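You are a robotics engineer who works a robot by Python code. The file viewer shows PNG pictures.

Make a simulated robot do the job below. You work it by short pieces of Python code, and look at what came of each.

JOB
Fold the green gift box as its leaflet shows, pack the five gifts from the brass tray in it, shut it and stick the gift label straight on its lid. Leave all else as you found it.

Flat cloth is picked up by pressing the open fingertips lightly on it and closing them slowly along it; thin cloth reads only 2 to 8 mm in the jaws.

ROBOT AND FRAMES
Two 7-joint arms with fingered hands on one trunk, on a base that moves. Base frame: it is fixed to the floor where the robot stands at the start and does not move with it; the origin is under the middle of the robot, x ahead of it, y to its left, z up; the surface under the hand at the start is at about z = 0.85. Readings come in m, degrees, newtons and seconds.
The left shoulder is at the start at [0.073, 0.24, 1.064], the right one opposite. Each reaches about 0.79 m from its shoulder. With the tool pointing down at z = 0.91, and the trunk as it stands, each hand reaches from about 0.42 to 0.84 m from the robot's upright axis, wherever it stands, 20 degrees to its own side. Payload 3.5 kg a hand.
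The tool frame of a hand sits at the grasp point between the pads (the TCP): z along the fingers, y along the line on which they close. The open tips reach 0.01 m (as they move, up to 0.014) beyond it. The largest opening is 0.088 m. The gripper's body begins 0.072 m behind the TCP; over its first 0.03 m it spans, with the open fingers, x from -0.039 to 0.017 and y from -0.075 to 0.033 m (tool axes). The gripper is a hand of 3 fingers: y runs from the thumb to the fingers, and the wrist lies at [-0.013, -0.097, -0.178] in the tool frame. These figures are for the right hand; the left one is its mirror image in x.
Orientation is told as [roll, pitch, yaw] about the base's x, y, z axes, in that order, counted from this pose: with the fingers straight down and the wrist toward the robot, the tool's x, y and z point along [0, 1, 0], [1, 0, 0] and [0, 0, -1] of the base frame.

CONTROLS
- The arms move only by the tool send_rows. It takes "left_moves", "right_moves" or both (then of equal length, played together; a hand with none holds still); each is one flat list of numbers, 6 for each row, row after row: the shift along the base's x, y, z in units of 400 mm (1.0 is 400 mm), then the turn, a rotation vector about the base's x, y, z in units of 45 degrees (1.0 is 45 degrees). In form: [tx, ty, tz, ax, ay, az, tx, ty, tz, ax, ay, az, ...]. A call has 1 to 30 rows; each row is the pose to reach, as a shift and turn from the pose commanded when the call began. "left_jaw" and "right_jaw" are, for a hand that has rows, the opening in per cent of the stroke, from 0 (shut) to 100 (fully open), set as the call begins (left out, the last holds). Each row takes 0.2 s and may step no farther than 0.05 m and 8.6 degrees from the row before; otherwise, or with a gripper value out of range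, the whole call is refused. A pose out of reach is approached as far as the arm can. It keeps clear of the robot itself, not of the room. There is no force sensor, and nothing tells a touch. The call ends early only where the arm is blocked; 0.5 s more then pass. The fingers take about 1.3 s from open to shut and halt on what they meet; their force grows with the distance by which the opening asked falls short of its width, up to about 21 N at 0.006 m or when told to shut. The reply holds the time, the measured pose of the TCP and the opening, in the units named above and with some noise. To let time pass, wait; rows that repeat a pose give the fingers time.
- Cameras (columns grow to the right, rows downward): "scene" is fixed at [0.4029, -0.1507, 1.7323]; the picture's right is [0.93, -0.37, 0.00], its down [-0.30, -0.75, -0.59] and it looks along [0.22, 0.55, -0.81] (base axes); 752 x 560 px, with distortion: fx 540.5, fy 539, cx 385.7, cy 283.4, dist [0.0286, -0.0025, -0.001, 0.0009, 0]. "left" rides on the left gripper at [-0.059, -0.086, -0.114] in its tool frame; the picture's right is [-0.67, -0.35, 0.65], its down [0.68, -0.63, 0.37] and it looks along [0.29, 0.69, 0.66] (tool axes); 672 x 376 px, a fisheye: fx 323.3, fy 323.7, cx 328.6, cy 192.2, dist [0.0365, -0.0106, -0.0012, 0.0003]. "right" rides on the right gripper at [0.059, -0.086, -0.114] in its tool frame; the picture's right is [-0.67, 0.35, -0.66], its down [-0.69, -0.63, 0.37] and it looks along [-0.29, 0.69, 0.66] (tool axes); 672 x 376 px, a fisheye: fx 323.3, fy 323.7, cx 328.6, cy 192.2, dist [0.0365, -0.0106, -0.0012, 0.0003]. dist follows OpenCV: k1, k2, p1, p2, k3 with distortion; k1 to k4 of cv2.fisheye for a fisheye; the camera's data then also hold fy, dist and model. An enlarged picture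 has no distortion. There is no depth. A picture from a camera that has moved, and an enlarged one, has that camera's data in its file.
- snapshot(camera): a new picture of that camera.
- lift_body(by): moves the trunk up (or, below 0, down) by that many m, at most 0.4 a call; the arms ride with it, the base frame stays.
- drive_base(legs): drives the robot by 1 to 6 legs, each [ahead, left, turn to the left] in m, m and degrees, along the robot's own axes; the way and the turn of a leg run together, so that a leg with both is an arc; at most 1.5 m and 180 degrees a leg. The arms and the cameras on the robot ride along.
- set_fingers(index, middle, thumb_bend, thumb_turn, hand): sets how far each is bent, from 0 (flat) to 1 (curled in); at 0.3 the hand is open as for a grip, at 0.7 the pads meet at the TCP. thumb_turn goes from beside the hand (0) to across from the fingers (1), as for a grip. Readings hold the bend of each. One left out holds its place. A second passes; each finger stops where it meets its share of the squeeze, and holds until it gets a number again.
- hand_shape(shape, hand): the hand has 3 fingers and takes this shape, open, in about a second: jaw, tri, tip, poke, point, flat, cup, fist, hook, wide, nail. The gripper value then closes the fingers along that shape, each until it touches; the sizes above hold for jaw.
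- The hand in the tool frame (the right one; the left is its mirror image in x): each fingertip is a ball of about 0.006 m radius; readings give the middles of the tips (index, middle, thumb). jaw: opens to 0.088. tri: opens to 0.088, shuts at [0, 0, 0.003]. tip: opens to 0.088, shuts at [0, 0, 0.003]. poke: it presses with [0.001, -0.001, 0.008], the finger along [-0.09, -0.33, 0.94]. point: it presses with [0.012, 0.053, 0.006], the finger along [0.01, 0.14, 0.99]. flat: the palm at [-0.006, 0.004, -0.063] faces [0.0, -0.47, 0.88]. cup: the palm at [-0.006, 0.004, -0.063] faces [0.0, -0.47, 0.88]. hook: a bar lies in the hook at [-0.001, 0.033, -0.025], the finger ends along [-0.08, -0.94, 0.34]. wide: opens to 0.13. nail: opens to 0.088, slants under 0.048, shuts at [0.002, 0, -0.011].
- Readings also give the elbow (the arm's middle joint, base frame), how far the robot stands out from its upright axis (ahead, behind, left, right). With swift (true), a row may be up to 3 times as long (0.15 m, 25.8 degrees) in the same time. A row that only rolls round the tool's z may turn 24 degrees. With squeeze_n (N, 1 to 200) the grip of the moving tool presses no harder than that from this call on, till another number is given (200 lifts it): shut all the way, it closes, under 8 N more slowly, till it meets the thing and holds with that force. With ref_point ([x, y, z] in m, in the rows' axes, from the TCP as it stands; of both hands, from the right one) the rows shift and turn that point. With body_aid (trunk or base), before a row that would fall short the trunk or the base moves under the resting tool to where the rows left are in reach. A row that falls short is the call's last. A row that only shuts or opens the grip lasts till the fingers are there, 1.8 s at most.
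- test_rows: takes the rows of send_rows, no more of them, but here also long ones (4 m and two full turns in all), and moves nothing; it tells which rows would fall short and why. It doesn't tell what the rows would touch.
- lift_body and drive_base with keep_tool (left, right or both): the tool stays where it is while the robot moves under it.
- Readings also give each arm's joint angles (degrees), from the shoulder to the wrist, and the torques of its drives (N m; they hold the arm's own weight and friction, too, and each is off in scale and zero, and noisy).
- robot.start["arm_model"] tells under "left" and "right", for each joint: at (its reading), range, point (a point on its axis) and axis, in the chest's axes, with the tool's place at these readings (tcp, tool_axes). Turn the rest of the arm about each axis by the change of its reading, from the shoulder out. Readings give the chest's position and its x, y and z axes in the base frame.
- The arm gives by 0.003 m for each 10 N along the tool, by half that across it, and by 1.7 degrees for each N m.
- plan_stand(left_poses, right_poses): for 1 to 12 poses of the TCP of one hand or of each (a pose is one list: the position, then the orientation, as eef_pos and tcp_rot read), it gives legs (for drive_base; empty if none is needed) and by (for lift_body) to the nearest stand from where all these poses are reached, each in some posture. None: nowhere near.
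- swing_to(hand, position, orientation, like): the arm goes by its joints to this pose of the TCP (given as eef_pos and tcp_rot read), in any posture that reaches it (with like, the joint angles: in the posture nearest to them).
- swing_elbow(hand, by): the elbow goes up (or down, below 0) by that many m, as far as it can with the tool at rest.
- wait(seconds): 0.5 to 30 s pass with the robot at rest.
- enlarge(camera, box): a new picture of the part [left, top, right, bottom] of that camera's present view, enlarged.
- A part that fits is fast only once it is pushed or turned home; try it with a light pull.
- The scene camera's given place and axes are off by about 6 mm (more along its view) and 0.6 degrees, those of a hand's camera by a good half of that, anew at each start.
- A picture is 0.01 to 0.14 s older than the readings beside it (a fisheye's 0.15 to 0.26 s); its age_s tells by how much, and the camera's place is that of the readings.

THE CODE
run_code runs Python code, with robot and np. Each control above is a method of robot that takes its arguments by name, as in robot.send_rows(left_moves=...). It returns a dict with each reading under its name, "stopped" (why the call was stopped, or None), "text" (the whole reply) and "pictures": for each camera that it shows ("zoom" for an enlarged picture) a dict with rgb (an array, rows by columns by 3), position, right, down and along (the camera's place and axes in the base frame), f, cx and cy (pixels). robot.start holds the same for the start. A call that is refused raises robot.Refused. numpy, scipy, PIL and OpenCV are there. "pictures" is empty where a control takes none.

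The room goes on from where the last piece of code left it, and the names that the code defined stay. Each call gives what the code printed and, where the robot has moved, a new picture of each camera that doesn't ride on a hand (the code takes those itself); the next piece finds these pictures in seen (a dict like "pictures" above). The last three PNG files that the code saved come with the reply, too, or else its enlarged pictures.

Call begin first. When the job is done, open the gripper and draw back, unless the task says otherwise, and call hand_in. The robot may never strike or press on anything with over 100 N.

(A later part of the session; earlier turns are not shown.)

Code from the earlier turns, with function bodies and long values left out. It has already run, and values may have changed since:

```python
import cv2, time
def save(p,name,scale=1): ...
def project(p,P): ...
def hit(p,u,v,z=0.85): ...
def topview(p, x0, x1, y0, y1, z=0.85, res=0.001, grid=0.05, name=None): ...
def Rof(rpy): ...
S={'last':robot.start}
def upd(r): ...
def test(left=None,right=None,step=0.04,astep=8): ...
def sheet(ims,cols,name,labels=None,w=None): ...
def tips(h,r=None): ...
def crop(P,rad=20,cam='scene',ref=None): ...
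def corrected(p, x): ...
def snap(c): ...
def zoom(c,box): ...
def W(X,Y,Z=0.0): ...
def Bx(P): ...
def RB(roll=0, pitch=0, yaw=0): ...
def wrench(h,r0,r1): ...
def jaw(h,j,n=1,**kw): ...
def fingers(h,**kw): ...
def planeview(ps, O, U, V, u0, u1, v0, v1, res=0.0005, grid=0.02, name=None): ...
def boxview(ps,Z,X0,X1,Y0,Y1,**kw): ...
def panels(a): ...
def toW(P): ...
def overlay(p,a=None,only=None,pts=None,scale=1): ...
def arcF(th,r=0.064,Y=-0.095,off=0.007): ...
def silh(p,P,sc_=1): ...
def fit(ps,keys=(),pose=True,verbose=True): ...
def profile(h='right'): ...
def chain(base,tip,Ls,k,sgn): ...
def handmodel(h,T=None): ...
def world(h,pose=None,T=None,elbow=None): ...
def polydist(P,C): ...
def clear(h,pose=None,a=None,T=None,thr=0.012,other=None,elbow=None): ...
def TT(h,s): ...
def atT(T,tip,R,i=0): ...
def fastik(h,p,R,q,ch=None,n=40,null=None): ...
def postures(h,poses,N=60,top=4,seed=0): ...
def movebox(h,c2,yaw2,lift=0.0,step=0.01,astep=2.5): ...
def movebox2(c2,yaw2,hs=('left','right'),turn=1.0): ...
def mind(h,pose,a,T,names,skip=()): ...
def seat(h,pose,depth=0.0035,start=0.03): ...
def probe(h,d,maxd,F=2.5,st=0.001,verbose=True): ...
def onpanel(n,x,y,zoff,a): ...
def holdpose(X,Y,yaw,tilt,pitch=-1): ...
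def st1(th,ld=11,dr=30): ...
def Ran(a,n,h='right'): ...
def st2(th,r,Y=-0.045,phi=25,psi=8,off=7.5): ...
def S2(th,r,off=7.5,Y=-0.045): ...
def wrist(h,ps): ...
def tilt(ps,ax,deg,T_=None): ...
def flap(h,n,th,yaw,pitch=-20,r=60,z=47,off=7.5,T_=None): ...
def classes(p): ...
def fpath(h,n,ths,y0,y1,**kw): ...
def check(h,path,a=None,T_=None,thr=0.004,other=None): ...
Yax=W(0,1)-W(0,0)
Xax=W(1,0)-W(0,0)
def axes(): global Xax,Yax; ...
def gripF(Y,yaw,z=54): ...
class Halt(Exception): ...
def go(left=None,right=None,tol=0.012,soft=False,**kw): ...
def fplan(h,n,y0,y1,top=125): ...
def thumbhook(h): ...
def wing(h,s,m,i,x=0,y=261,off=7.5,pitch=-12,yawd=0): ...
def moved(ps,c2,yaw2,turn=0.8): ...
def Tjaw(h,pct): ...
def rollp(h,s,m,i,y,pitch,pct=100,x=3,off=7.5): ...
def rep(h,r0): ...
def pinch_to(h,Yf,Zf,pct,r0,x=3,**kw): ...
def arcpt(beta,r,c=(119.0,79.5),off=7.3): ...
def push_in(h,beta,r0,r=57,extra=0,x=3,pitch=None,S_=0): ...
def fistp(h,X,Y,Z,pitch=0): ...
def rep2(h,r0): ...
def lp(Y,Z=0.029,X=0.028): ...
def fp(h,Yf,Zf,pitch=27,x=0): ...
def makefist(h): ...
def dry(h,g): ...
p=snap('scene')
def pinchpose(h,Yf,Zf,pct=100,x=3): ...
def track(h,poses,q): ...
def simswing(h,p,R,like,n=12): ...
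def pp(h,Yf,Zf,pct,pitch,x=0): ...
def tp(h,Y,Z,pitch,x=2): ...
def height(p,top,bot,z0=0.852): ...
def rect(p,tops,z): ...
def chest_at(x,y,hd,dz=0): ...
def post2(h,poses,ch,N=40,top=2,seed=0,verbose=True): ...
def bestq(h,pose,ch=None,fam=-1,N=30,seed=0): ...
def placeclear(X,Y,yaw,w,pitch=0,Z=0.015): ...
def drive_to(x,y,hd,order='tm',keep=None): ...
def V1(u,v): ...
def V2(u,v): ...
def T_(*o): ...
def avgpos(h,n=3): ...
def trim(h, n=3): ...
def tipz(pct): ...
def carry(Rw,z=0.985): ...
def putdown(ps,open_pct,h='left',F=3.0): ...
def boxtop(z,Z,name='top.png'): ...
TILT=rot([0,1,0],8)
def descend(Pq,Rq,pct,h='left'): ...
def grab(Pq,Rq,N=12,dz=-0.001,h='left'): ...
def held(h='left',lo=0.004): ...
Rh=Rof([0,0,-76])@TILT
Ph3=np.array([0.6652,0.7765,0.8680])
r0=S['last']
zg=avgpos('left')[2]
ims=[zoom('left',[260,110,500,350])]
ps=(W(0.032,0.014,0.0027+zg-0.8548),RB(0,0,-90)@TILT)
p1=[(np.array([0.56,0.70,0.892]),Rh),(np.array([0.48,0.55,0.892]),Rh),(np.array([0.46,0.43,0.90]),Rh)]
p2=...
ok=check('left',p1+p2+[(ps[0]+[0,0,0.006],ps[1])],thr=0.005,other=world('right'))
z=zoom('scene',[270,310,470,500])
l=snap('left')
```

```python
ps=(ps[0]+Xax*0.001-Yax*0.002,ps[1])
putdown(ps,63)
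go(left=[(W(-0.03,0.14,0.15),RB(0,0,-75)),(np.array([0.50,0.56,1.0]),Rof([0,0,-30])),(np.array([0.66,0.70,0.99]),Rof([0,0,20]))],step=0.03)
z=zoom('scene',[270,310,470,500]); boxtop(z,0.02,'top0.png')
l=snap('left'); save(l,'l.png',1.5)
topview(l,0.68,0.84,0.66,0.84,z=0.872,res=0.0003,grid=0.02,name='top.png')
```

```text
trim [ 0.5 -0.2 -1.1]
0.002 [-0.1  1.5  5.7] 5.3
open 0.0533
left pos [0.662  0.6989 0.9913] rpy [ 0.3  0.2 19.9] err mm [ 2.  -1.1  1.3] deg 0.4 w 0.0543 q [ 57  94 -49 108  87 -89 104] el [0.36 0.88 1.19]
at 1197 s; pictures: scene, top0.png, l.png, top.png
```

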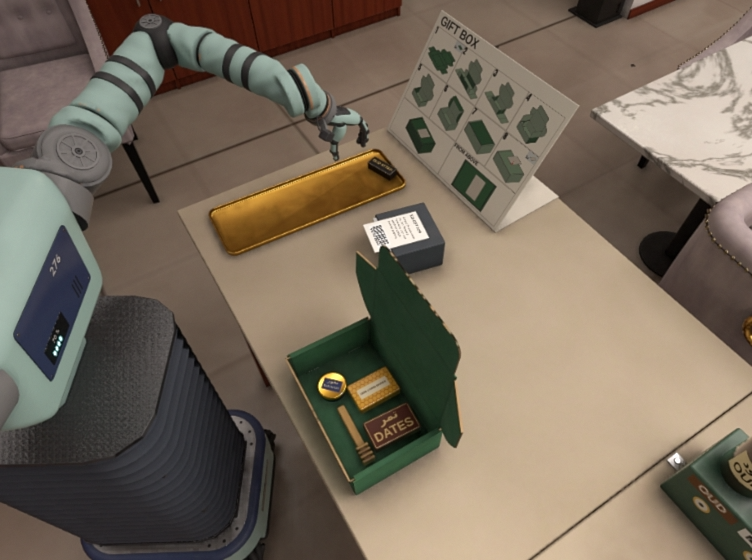

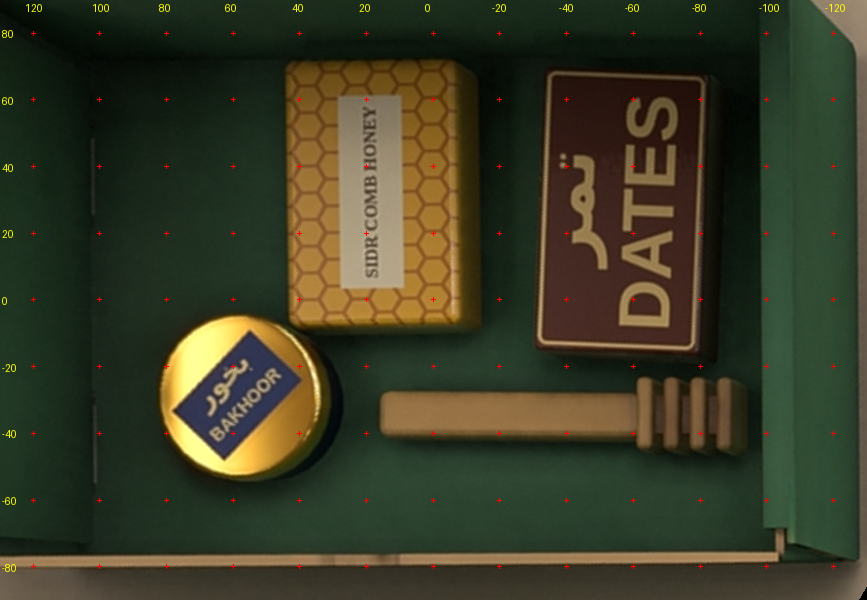

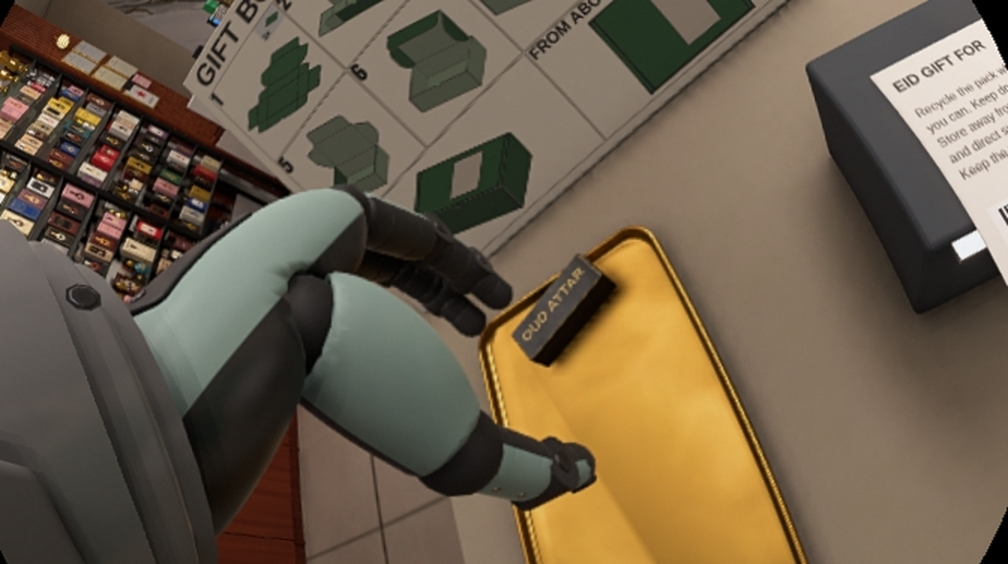

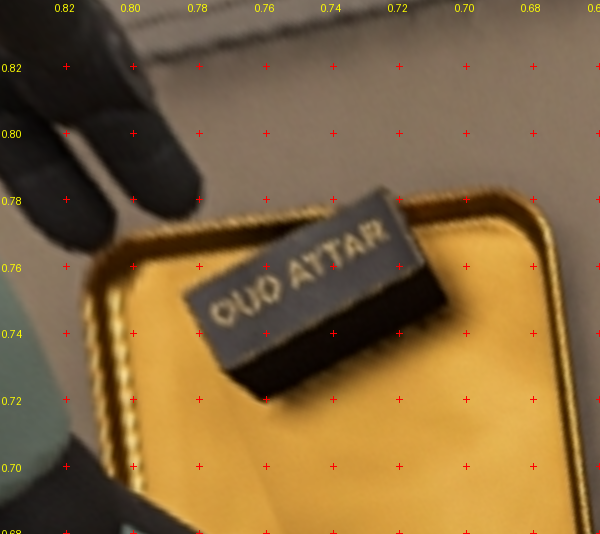

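```python
lo=l; go_=zoom('scene',[350,140,420,192]); 
Rn=RB(0,0,-90)@TILT
pA=(W(0.030,0.066,0.016),Rn); pB=(W(0.030,0.043,0.016),Rn)
path=[(np.array([0.50,0.56,1.0]),Rof([0,0,-30])),(W(-0.02,0.13,0.14),RB(0,0,-80)),(W(0.02,0.066,0.10),Rn),pA]
ok=check('left',path,T_=Tjaw('left',0),thr=0.005)
if ok:
    go(left=path[:3],left_jaw=0,step=0.03,quiet=True,squeeze_n=5); go(left=pA,step=0.015,quiet=True); r0=S['last']
    go(left=pB,step=0.004,quiet=True); rep('left',r0)
    go(left=[(W(0.030,0.055,0.018),Rn),(W(0.02,0.06,0.11),Rn)],step=0.015,quiet=True)
    go(left=[(W(-0.03,0.14,0.15),RB(0,0,-75)),(np.array([0.50,0.56,1.0]),Rof([0,0,-30])),(np.array([0.66,0.70,0.99]),Rof([0,0,20]))],step=0.03,left_jaw=45)
    z=zoom('scene',[270,310,470,500]); boxtop(z,0.02,'top0.png')
lz=crop([0.756,0.7485,0.87],40,'left'); sheet([go_,lz],2,'z.png')
```

```text
check [(42, 'base/idx3:4')]
at 1197 s; pictures: z.png
```

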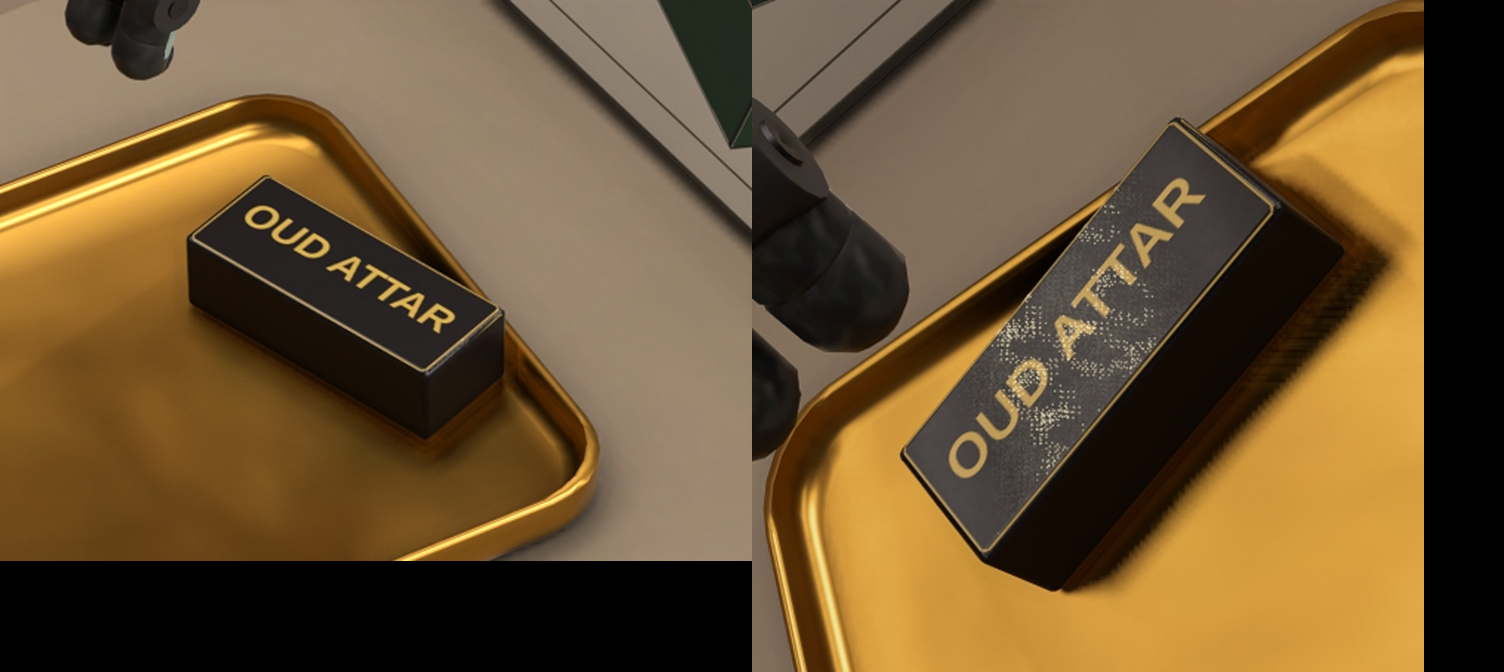

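```python
Po=np.array([T_((go_,*a),(lz,b[0]-752,b[1])) for a,b in (((188,237),(985,556)),((266,175),(900,455)),((504,309),(1175,116)),((427,374),(1282,203)))])
print(Po.mean(0),np.degrees(np.arctan2(*(Po[0]+Po[1]-Po[2]-Po[3])[[1,0]])))
T_((go_,428,440),(lz,1345-752,252)); T_((go_,190,305),(lz,1058-752,592))
print('rim',hit(go_,450,262,0.863),hit(go_,400,195,0.863),hit(go_,520,335,0.863))
go(left=path[:3],left_jaw=0,step=0.03,quiet=True,squeeze_n=5); go(left=pA,step=0.015,quiet=True); r0=S['last']
go(left=pB,step=0.004,quiet=True); rep('left',r0)
go(left=[(W(0.030,0.055,0.018),Rn),(W(0.02,0.06,0.11),Rn)],step=0.015,quiet=True)
go(left=[(W(-0.03,0.14,0.15),RB(0,0,-75)),(np.array([0.50,0.56,1.0]),Rof([0,0,-30])),(np.array([0.66,0.70,0.99]),Rof([0,0,20]))],step=0.03,left_jaw=45)
z=zoom('scene',[270,310,470,500]); boxtop(z,0.02,'top0.png')
```

```text
[0.7267 0.7701 0.8745] [0.2 0.2]
[0.7507 0.7845 0.8725] [0.3 0.3]
[0.783  0.724  0.8729] [0.3 0.3]
[0.7596 0.7112 0.8731] [0.3 0.3]
[0.755  0.7474 0.8733] 118.6875877797673
[0.7602 0.7119 0.8529] [0.3 0.3]
[0.7273 0.772  0.8529] [0.2 0.2]
rim [0.7823 0.7526 0.863 ] [0.7802 0.7772 0.863 ] [0.7877 0.7251 0.863 ]
F [ 0.2 -1.4 -1.9] err [ 2.6 -1.3  2.9] w 0.0 [[38.9, 16.0], [40.5, 17.4], [46.7, 16.7]]
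left pos [0.6585 0.7036 0.9905] rpy [ 0.1  0.1 19.7] err mm [-1.5  3.6  0.5] deg 0.3 w 0.0393 q [ 56  95 -48 109  87 -88 104] el [0.36 0.89 1.2 ]
at 1212 s; pictures: scene, top0.png
```

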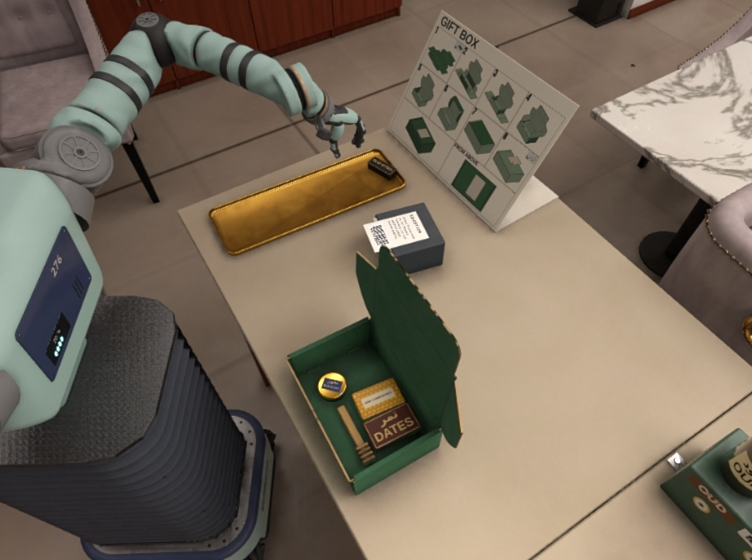

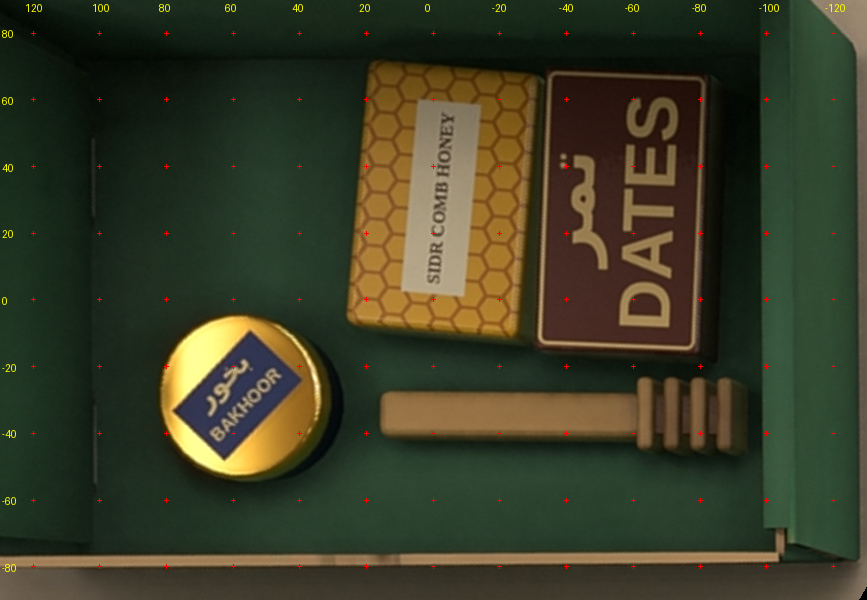

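```python
Ro=Rof([0,0,28.7])@TILT; Po_=np.array([0.7530,0.7510,0.8690])-0.002*Ro[:,1]
jaw('left',42,n=1,squeeze_n=12)
descend(Po_,Ro,42)
```

```text
left pos [0.7516 0.7489 0.904 ] rpy [ 8.1  0.2 28.5] err mm [ 0.4 -1.1  0. ] deg 0.3 w 0.0375 q [ 58  74 -53  76  75 -88  93] el [0.42 0.83 1.12]
[ 0.1 -1.2  0.3]
0.014 [-1.2 -0.3  1.7] [0.8806 0.882  0.8811]
0.008 [-1.2 -0.1  1.4] [0.8723 0.8736 0.8728]
0.003 [-0.8 -0.2  1.1] [0.8688 0.8702 0.8693]
0 [-0.4 -0.1  1.1] [0.8652 0.8666 0.8657]
at 1218 s; pictures: scene, z.png
```

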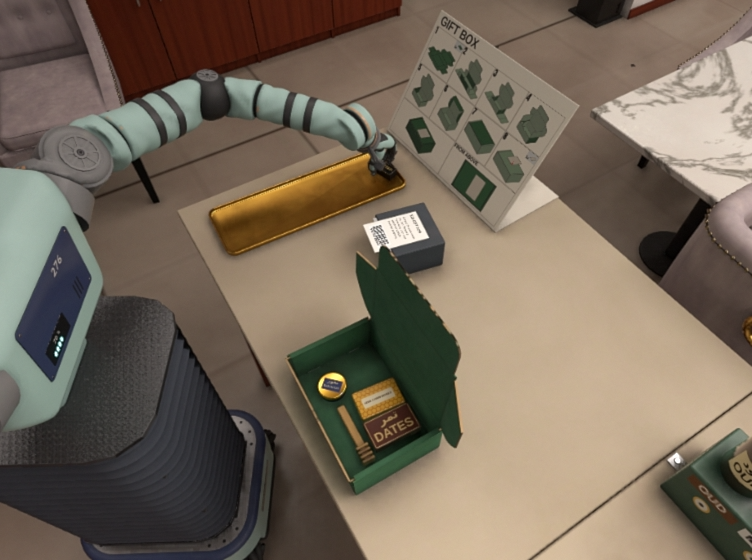

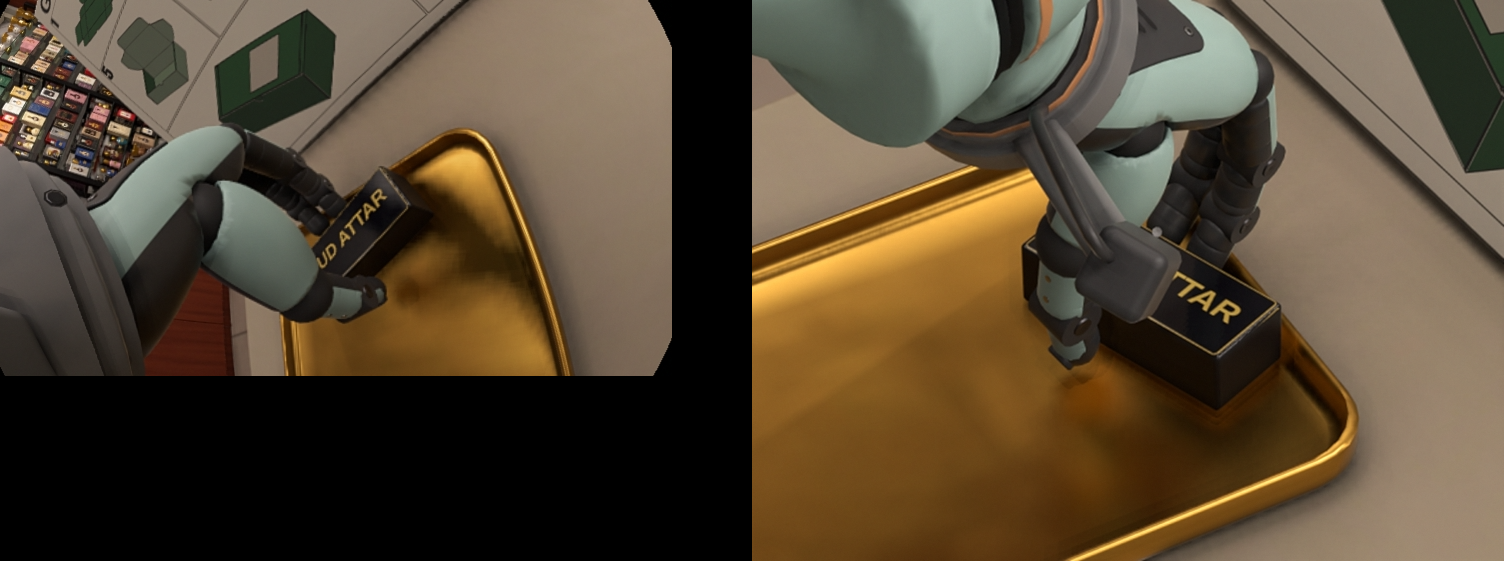

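```python
go(left=(Po_-[0,0,0.001],Ro),quiet=True)
print(jaw('left',0,n=1,squeeze_n=12)); upd(robot.wait(seconds=0.7)); print(S['last']['left_width'],np.round(tips('left'),4)); zg=avgpos('left')[2]; print('zg',zg)
ims=[zoom('left',[260,110,500,350])]
go(left=(Po_+[0,0,0.022],Ro),step=0.005,quiet=True); ims.append(zoom('left',[260,110,500,350])); upd(robot.wait(seconds=3)); ims.append(zoom('left',[260,110,500,350])); held()
ims.append(crop(Po_,30))
sheet(ims,4,'z.png',w=470)
```

```text
0.0254
0.0237 [[0.7695 0.7553 0.8646]
 [0.7614 0.7676 0.8667]
 [0.7351 0.7431 0.8664]]
zg 0.8686000000000001
w 0.0241
at 1226 s; pictures: scene, z.png
```

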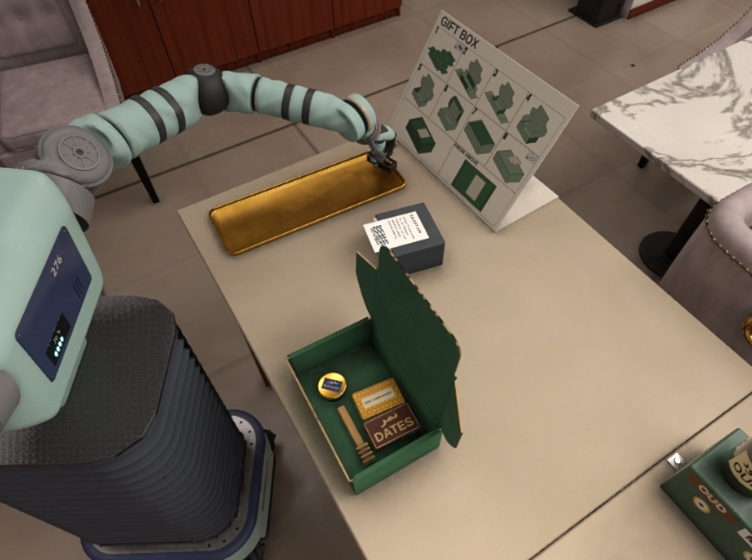

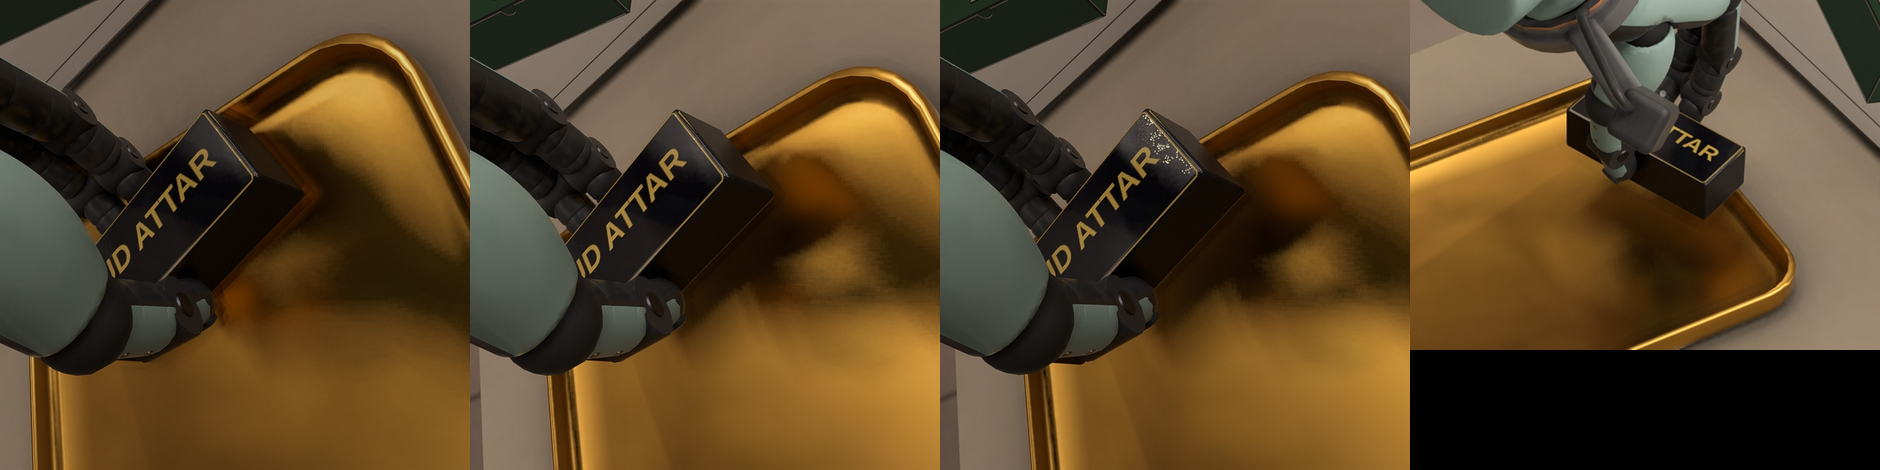

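```python
ps=(W(0.038,0.056,0.0027+zg-0.853),RB(0,0,-90)@TILT)
p1=[(np.array([0.64,0.73,0.895]),Rof([0,0,0])@TILT),(np.array([0.54,0.64,0.895]),Rof([0,0,-45])@TILT),(np.array([0.48,0.53,0.895]),Rh),(np.array([0.46,0.43,0.90]),Rh)]
p2=[(np.array([0.46,0.42,0.96]),Rh),(W(-0.005,0.09,0.11),RB(0,0,-86)@TILT),(W(0.02,0.056,0.10),ps[1]),(ps[0]+[0,0,0.04],ps[1])]
ok=check('left',p1+p2+[(ps[0]+[0,0,0.006],ps[1])],thr=0.005,other=world('right'))
print(test(left=p1+p2+[ps]))
if ok:
    go(left=p1,step=0.015,astep=4); held(lo=0.02)
    a_=zoom('left',[260,110,500,350])
    go(left=p2,step=0.015,astep=4); held(lo=0.02)
    sheet([a_,zoom('left',[260,110,500,350]),zoom('scene',[270,310,470,500])],3,'z.png',w=560)
```

```text
check clear
every row is in reach
left fingertips at the last pose, as now bent (base frame): [[0.531, 0.248, 0.865], [0.545, 0.25, 0.868], [0.529, 0.284, 0.867]]
left pos [0.4615 0.4282 0.9015] rpy [  8.    0.1 -75.7] err mm [ 1.5 -1.8  1.5] deg 0.3 w 0.0238 q [ 57  68 -59 133  71 -66  43] el [0.43 0.81 1.1 ]
w 0.0238
left pos [0.5325 0.2661 0.908 ] rpy [  8.2   0.1 -82.4] err mm [ 0.7  1.6 -0.3] deg 0.2 w 0.0238 q [ 74  39 -63  95  81 -67  25] el [0.47 0.65 1.08]
w 0.0238
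at 1239 s; pictures: scene, z.png
```

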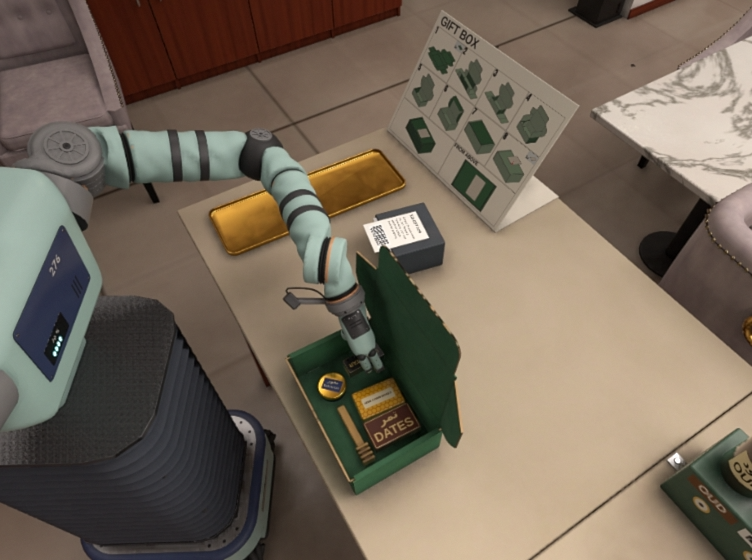

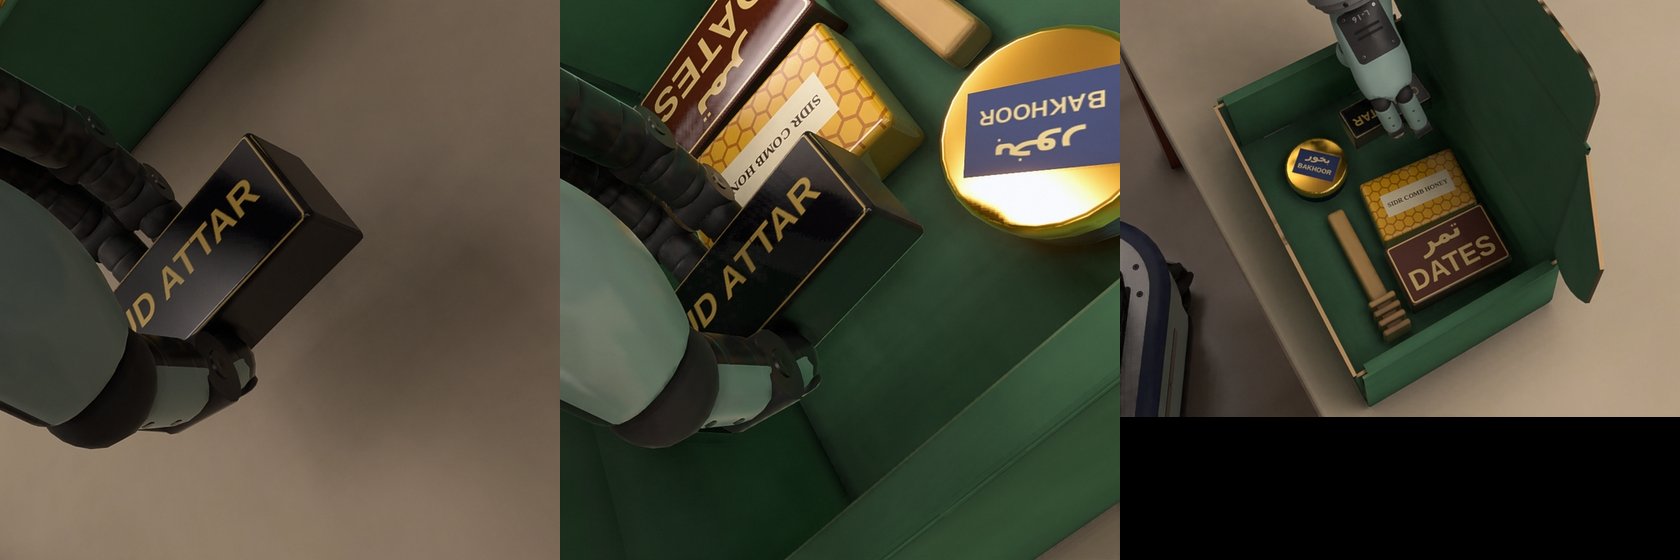

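```python
putdown(ps,38)
go(left=[(W(-0.03,0.14,0.15),RB(0,0,-75)),(np.array([0.47,0.52,1.03]),Rof([0,0,-45]))],step=0.03)
z=zoom('scene',[270,310,470,500]); boxtop(z,0.02,'top0.png')
tn=snap('scene')
a_=topview(p,0.33,0.83,0.58,0.90,z=0.861,res=0.0008,grid=0.05); b_=topview(tn,0.33,0.83,0.58,0.90,z=0.861,res=0.0008,grid=0.05)
sheet([a_,b_],2,'z.png')
```

```text
trim [ 1.   0.3 -0.4]
0.002 [-0.   0.3  0.4] 2.2
0.0 [-0.   0.7  0.9] 0.6
-0.0015 [-0.   0.6  0.8] -1.3
-0.003 [0.3 1.  2.4] -1.8
-0.0045 [-0.3  2.3  6.5] -2.2
open 0.033
left pos [0.4714 0.5213 1.0295] rpy [  0.1   0.2 -45. ] err mm [ 1.4  1.3 -0.5] deg 0.2 w 0.0339 q [ 70  97 -51 143  96 -69  68] el [0.36 0.88 1.23]
at 1251 s; pictures: scene, top0.png, z.png
```

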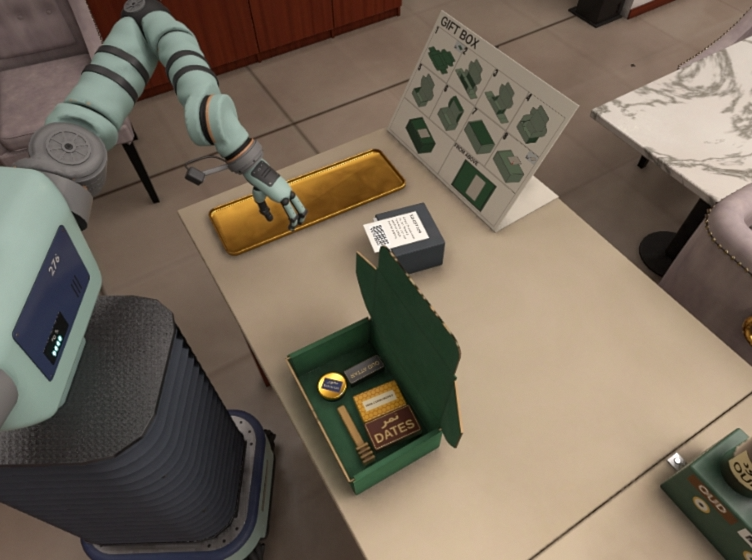

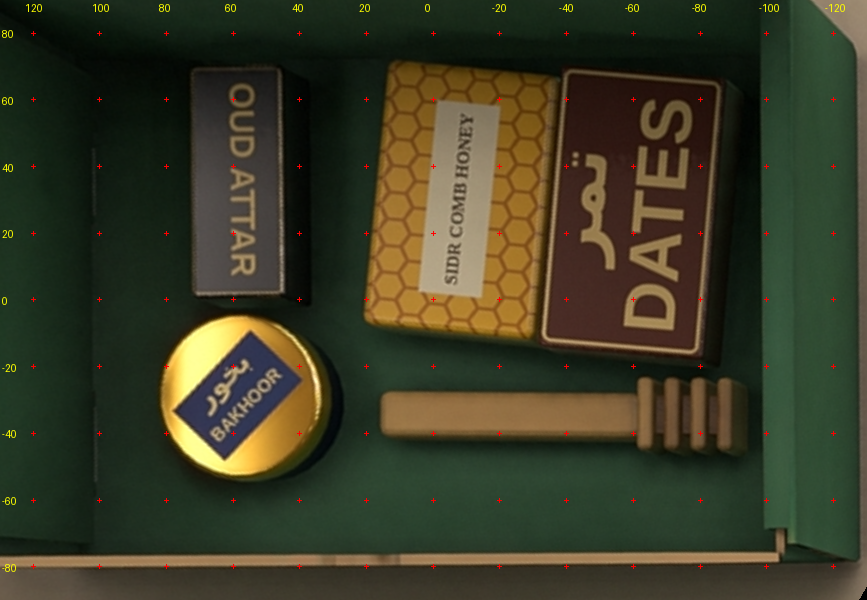

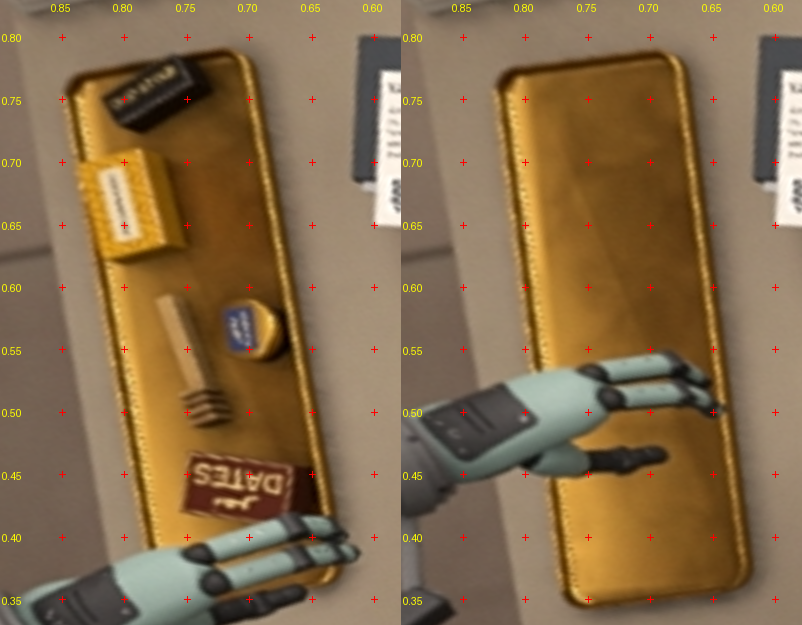

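```python
Rt=Rof([0,0,8]); Pt=np.array([0.60,0.725,0.8645])
go(left=[(np.array([0.56,0.66,0.99]),Rof([0,0,-10])),(Pt+[0,0,0.02],Rt)],left_jaw=90); print(trim('left'))
go(left=(Pt+[0,0,0.006],Rt),quiet=True); r0=S['last']
for dz in (0.003,0.001,-0.001,-0.002,-0.003,-0.004):
    go(left=(Pt+[0,0,dz],Rt),quiet=True); f=wrench('left',r0,S['last']); print(dz,np.round(f,1),np.round(tips('left')[:,2],4))
    if f[2]>4.5: break
Pt2=Pt+[-0.002,0.0165,dz]; Rt2=Rof([0,0,10])
go(left=(Pt2,Rt2),step=0.003,quiet=True); print(np.round(wrench('left',r0,S['last']),1))
go(left=[(Pt2+[0,0,0.02],Rt2),(np.array([0.56,0.60,1.03]),Rof([0,0,-20]))],step=0.02)
go(left=(np.array([0.50,0.47,1.05]),Rof([0,0,-40])),quiet=True)
tn=snap('scene')
b_=topview(tn,0.33,0.83,0.58,0.90,z=0.861,res=0.0008,grid=0.05)
sheet([a_,b_],2,'z.png')
```

```text
left pos [0.5996 0.7262 0.8846] rpy [0.1 0.3 7.9] err mm [-0.4  1.2  0.1] deg 0.3 w 0.0786 q [ 46 102 -64 119  60 -58 102] el [0.33 0.9  1.2 ]
[-0.4  1.2 -0.1]
0.003 [ 1.5 -0.5 -2. ] [0.865  0.8648 0.8666]
0.001 [ 1.3 -0.3 -1.7] [0.8626 0.8624 0.8642]
-0.001 [-0.2 -0.   0. ] [0.8622 0.862  0.8638]
-0.002 [ 0.7 -0.4 -0.8] [0.8614 0.8612 0.863 ]
-0.003 [-0.1  0.6  3.8] [0.8593 0.86   0.8603]
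-0.004 [1.1 0.3 1.9] [0.8593 0.8596 0.8603]
[-0.  -1.2  5.2]
left pos [0.5626 0.599  1.029 ] rpy [  0.3   0.2 -19.8] err mm [ 2.6 -1.  -1. ] deg 0.4 w 0.0786 q [ 63 103 -49 130  93 -72  76] el [0.33 0.9  1.23]
at 1265 s; pictures: scene, z.png
```

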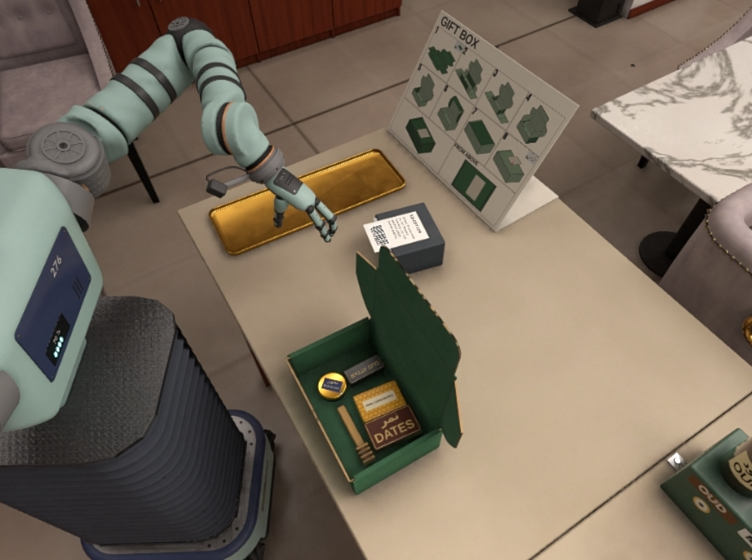

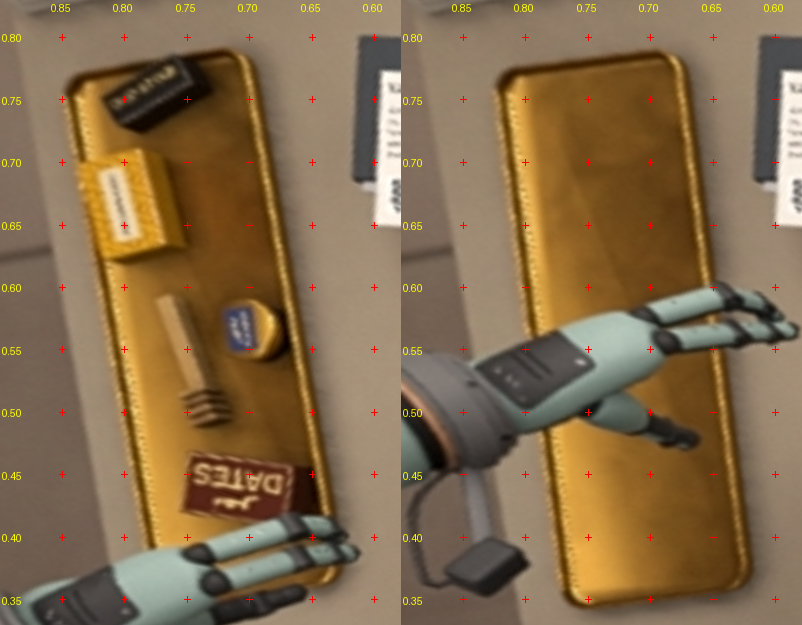

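```python
Pt=np.array([0.62,0.765,0.8648])
go(left=[(np.array([0.56,0.62,1.02]),Rof([0,0,-15])),(Pt+[0,0,0.025],Rt)],left_jaw=8,squeeze_n=5); print(trim('left'))
go(left=(Pt,Rt),step=0.006,quiet=True); r0=S['last']
def rimy(pic,x=0.70):
    ys=np.arange(0.64,0.72,0.0005); uv=project(pic,np.array([[x,y,0.862] for y in ys])).astype(np.float32)
    v=cv2.remap(pic['rgb'],uv[None,:,0],uv[None,:,1],cv2.INTER_LINEAR)[0].astype(float); s=(v[:,0]-v[:,2])/v.sum(1)
    return ys[np.argmax(s>0.25)]
print('orig',rimy(p,0.74),rimy(p,0.47))
for dy in (0.012,0.018,0.022,0.026,0.029,0.032,0.035):
    go(left=(Pt+[-0.15*dy,dy,0],Rt),step=0.003,quiet=True); t=snap('scene'); y1=rimy(t,0.74); print(dy,np.round(wrench('left',r0,S['last']),1),y1)
    if y1>rimy(p,0.74)-0.002: break
go(left=[(Pt+[0,dy-0.008,0.003],Rt),(Pt+[0,dy-0.008,0.04],Rt),(np.array([0.56,0.60,1.03]),Rof([0,0,-20]))],step=0.02)
tn=snap('scene')
b_=topview(tn,0.33,0.83,0.58,0.90,z=0.861,res=0.0008,grid=0.05)
sheet([a_,b_],2,'z.png')
```

```text
left pos [0.6202 0.7661 0.8895] rpy [0.4 0.  7.9] err mm [ 0.2  1.1 -0.3] deg 0.4 w 0.0041 q [ 46 105 -65 113  64 -49  92] el [0.32 0.91 1.22]
[ 0.3  1.  -0.3]
orig 0.6874999999999948 0.64
0.012 [ 0.8  0.5 -1. ] 0.6649999999999973
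0.018 [-0.1 -0.   0.3] 0.6649999999999973
0.022 [-0.3  0.2  0.8] 0.6649999999999973
0.026 [0.5 0.1 0. ] 0.6649999999999973
0.029 [ 0.  -1.4  1.2] 0.667499999999997
0.032 [ 1.6 -2.2  2.7] 0.6704999999999967
0.035 [ 0.1 -1.9  2.5] 0.6744999999999962
left pos [0.5597 0.5986 1.0314] rpy [  0.2   0.1 -19.9] err mm [-0.3 -1.4  1.4] deg 0.2 w 0.0061 q [ 67 104 -53 131  94 -71  76] el [0.34 0.89 1.24]
at 1281 s; pictures: scene, z.png
```

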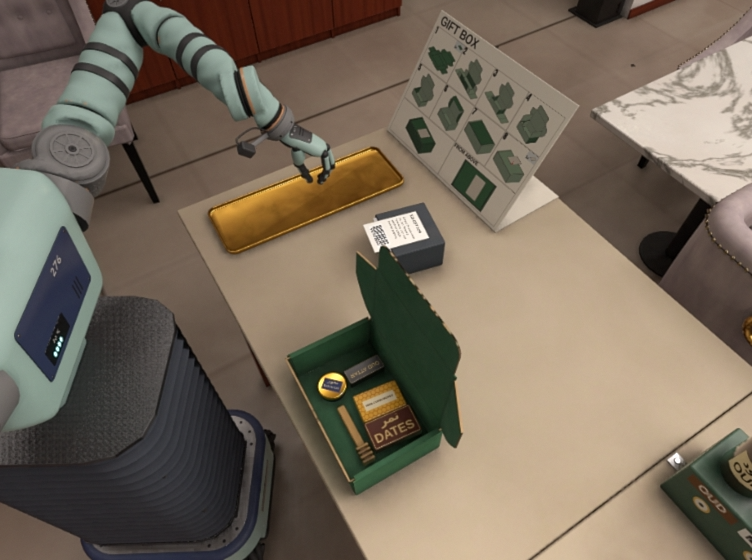

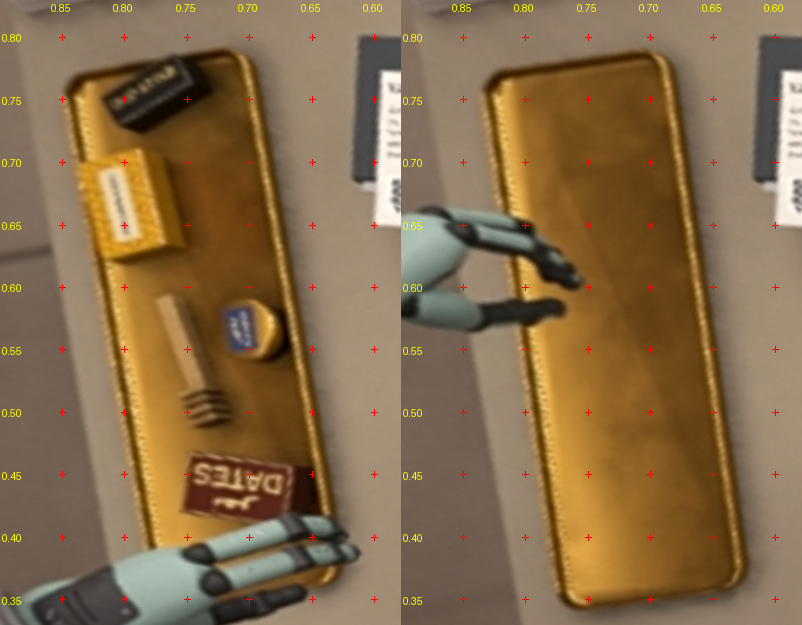

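```python
Pt=np.array([0.635,0.792,0.8648])
go(left=[(Pt+[0,0,0.06],Rt),(Pt+[0,0,0.02],Rt)],quiet=True); trim('left')
go(left=(Pt,Rt),step=0.006,quiet=True); r0=S['last']
for dy in (0.010,0.014,0.017,0.020,0.022,0.024):
    go(left=(Pt+[-0.15*dy,dy,0],Rt),step=0.003,quiet=True); t=snap('scene'); y1=rimy(t,0.74); print(dy,np.round(wrench('left',r0,S['last']),1),round(y1,4))
    if y1>rimy(p,0.74)-0.002: break
go(left=[(Pt+[0,dy-0.008,0.003],Rt),(Pt+[0,dy-0.008,0.04],Rt),(np.array([0.56,0.60,1.03]),Rof([0,0,-20]))],step=0.02)
tn=snap('scene')
b_=topview(tn,0.33,0.83,0.58,0.90,z=0.861,res=0.0008,grid=0.05)
sheet([a_,b_],2,'z.png')
l=snap('left'); save(l,'l.png',1.5)
```

```text
0.01 [ 0.7 -1.3 -0.8] 0.6745
0.014 [ 1.3 -1.6 -0.5] 0.681
0.017 [ 0.5 -1.   0.5] 0.684
0.02 [ 1.5 -1.6 -0.7] 0.6875
left pos [0.5632 0.5995 1.0295] rpy [  0.    0.1 -19.9] err mm [ 3.2 -0.5 -0.5] deg 0.1 w 0.0062 q [ 64 103 -52 130  93 -70  76] el [0.33 0.9  1.23]
at 1293 s; pictures: scene, z.png, l.png
```

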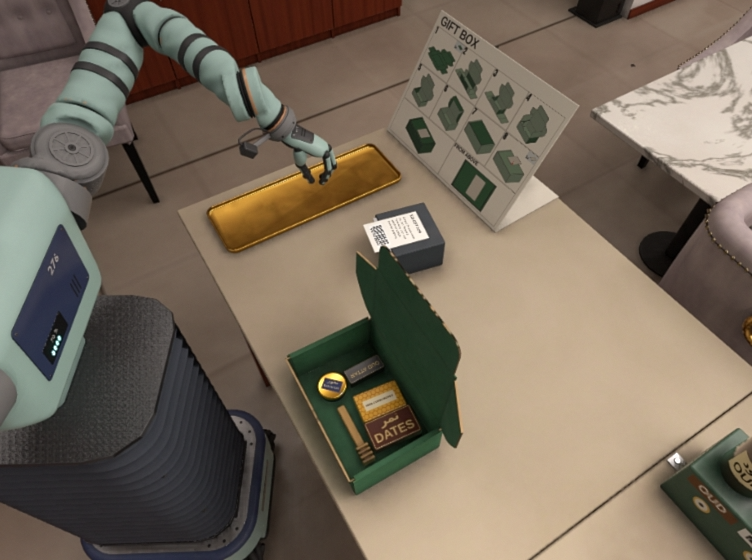

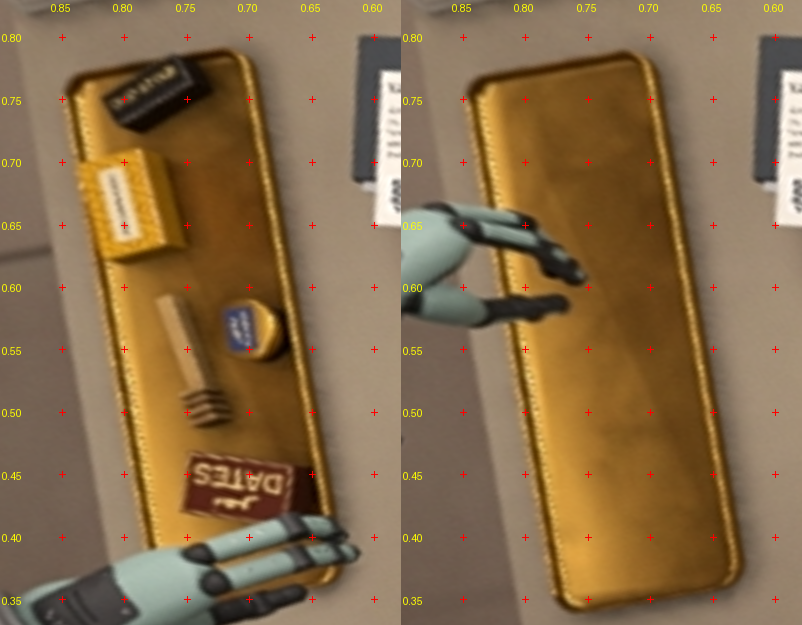

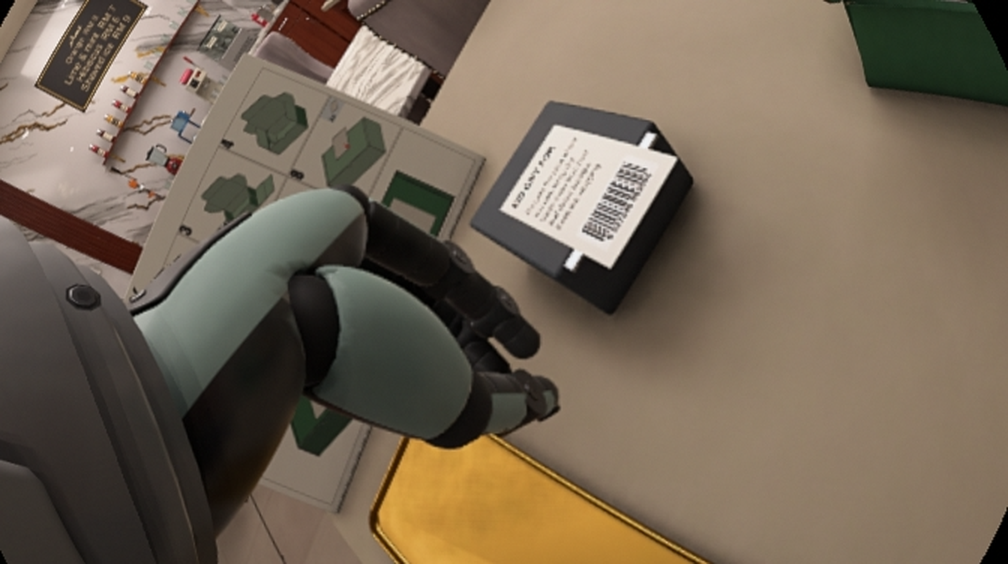

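```python
lab_l=zoom('left',[305,50,475,220]); lab_s=zoom('scene',[355,195,455,275])
sheet([lab_l,lab_s],2,'z.png')
go(left=(np.array([0.66,0.66,1.02]),Rof([0,-25,25])),left_jaw=100,squeeze_n=200)
l=snap('left'); save(l,'l.png',1.5)
```

```text
left pos [0.6641 0.6604 1.0205] rpy [  0.1 -25.   25. ] err mm [4.1 0.4 0.5] deg 0.1 w 0.0802 q [  62   87  -57  122   66 -112  136] el [0.39 0.87 1.18]
at 1295 s; pictures: scene, z.png, l.png
```

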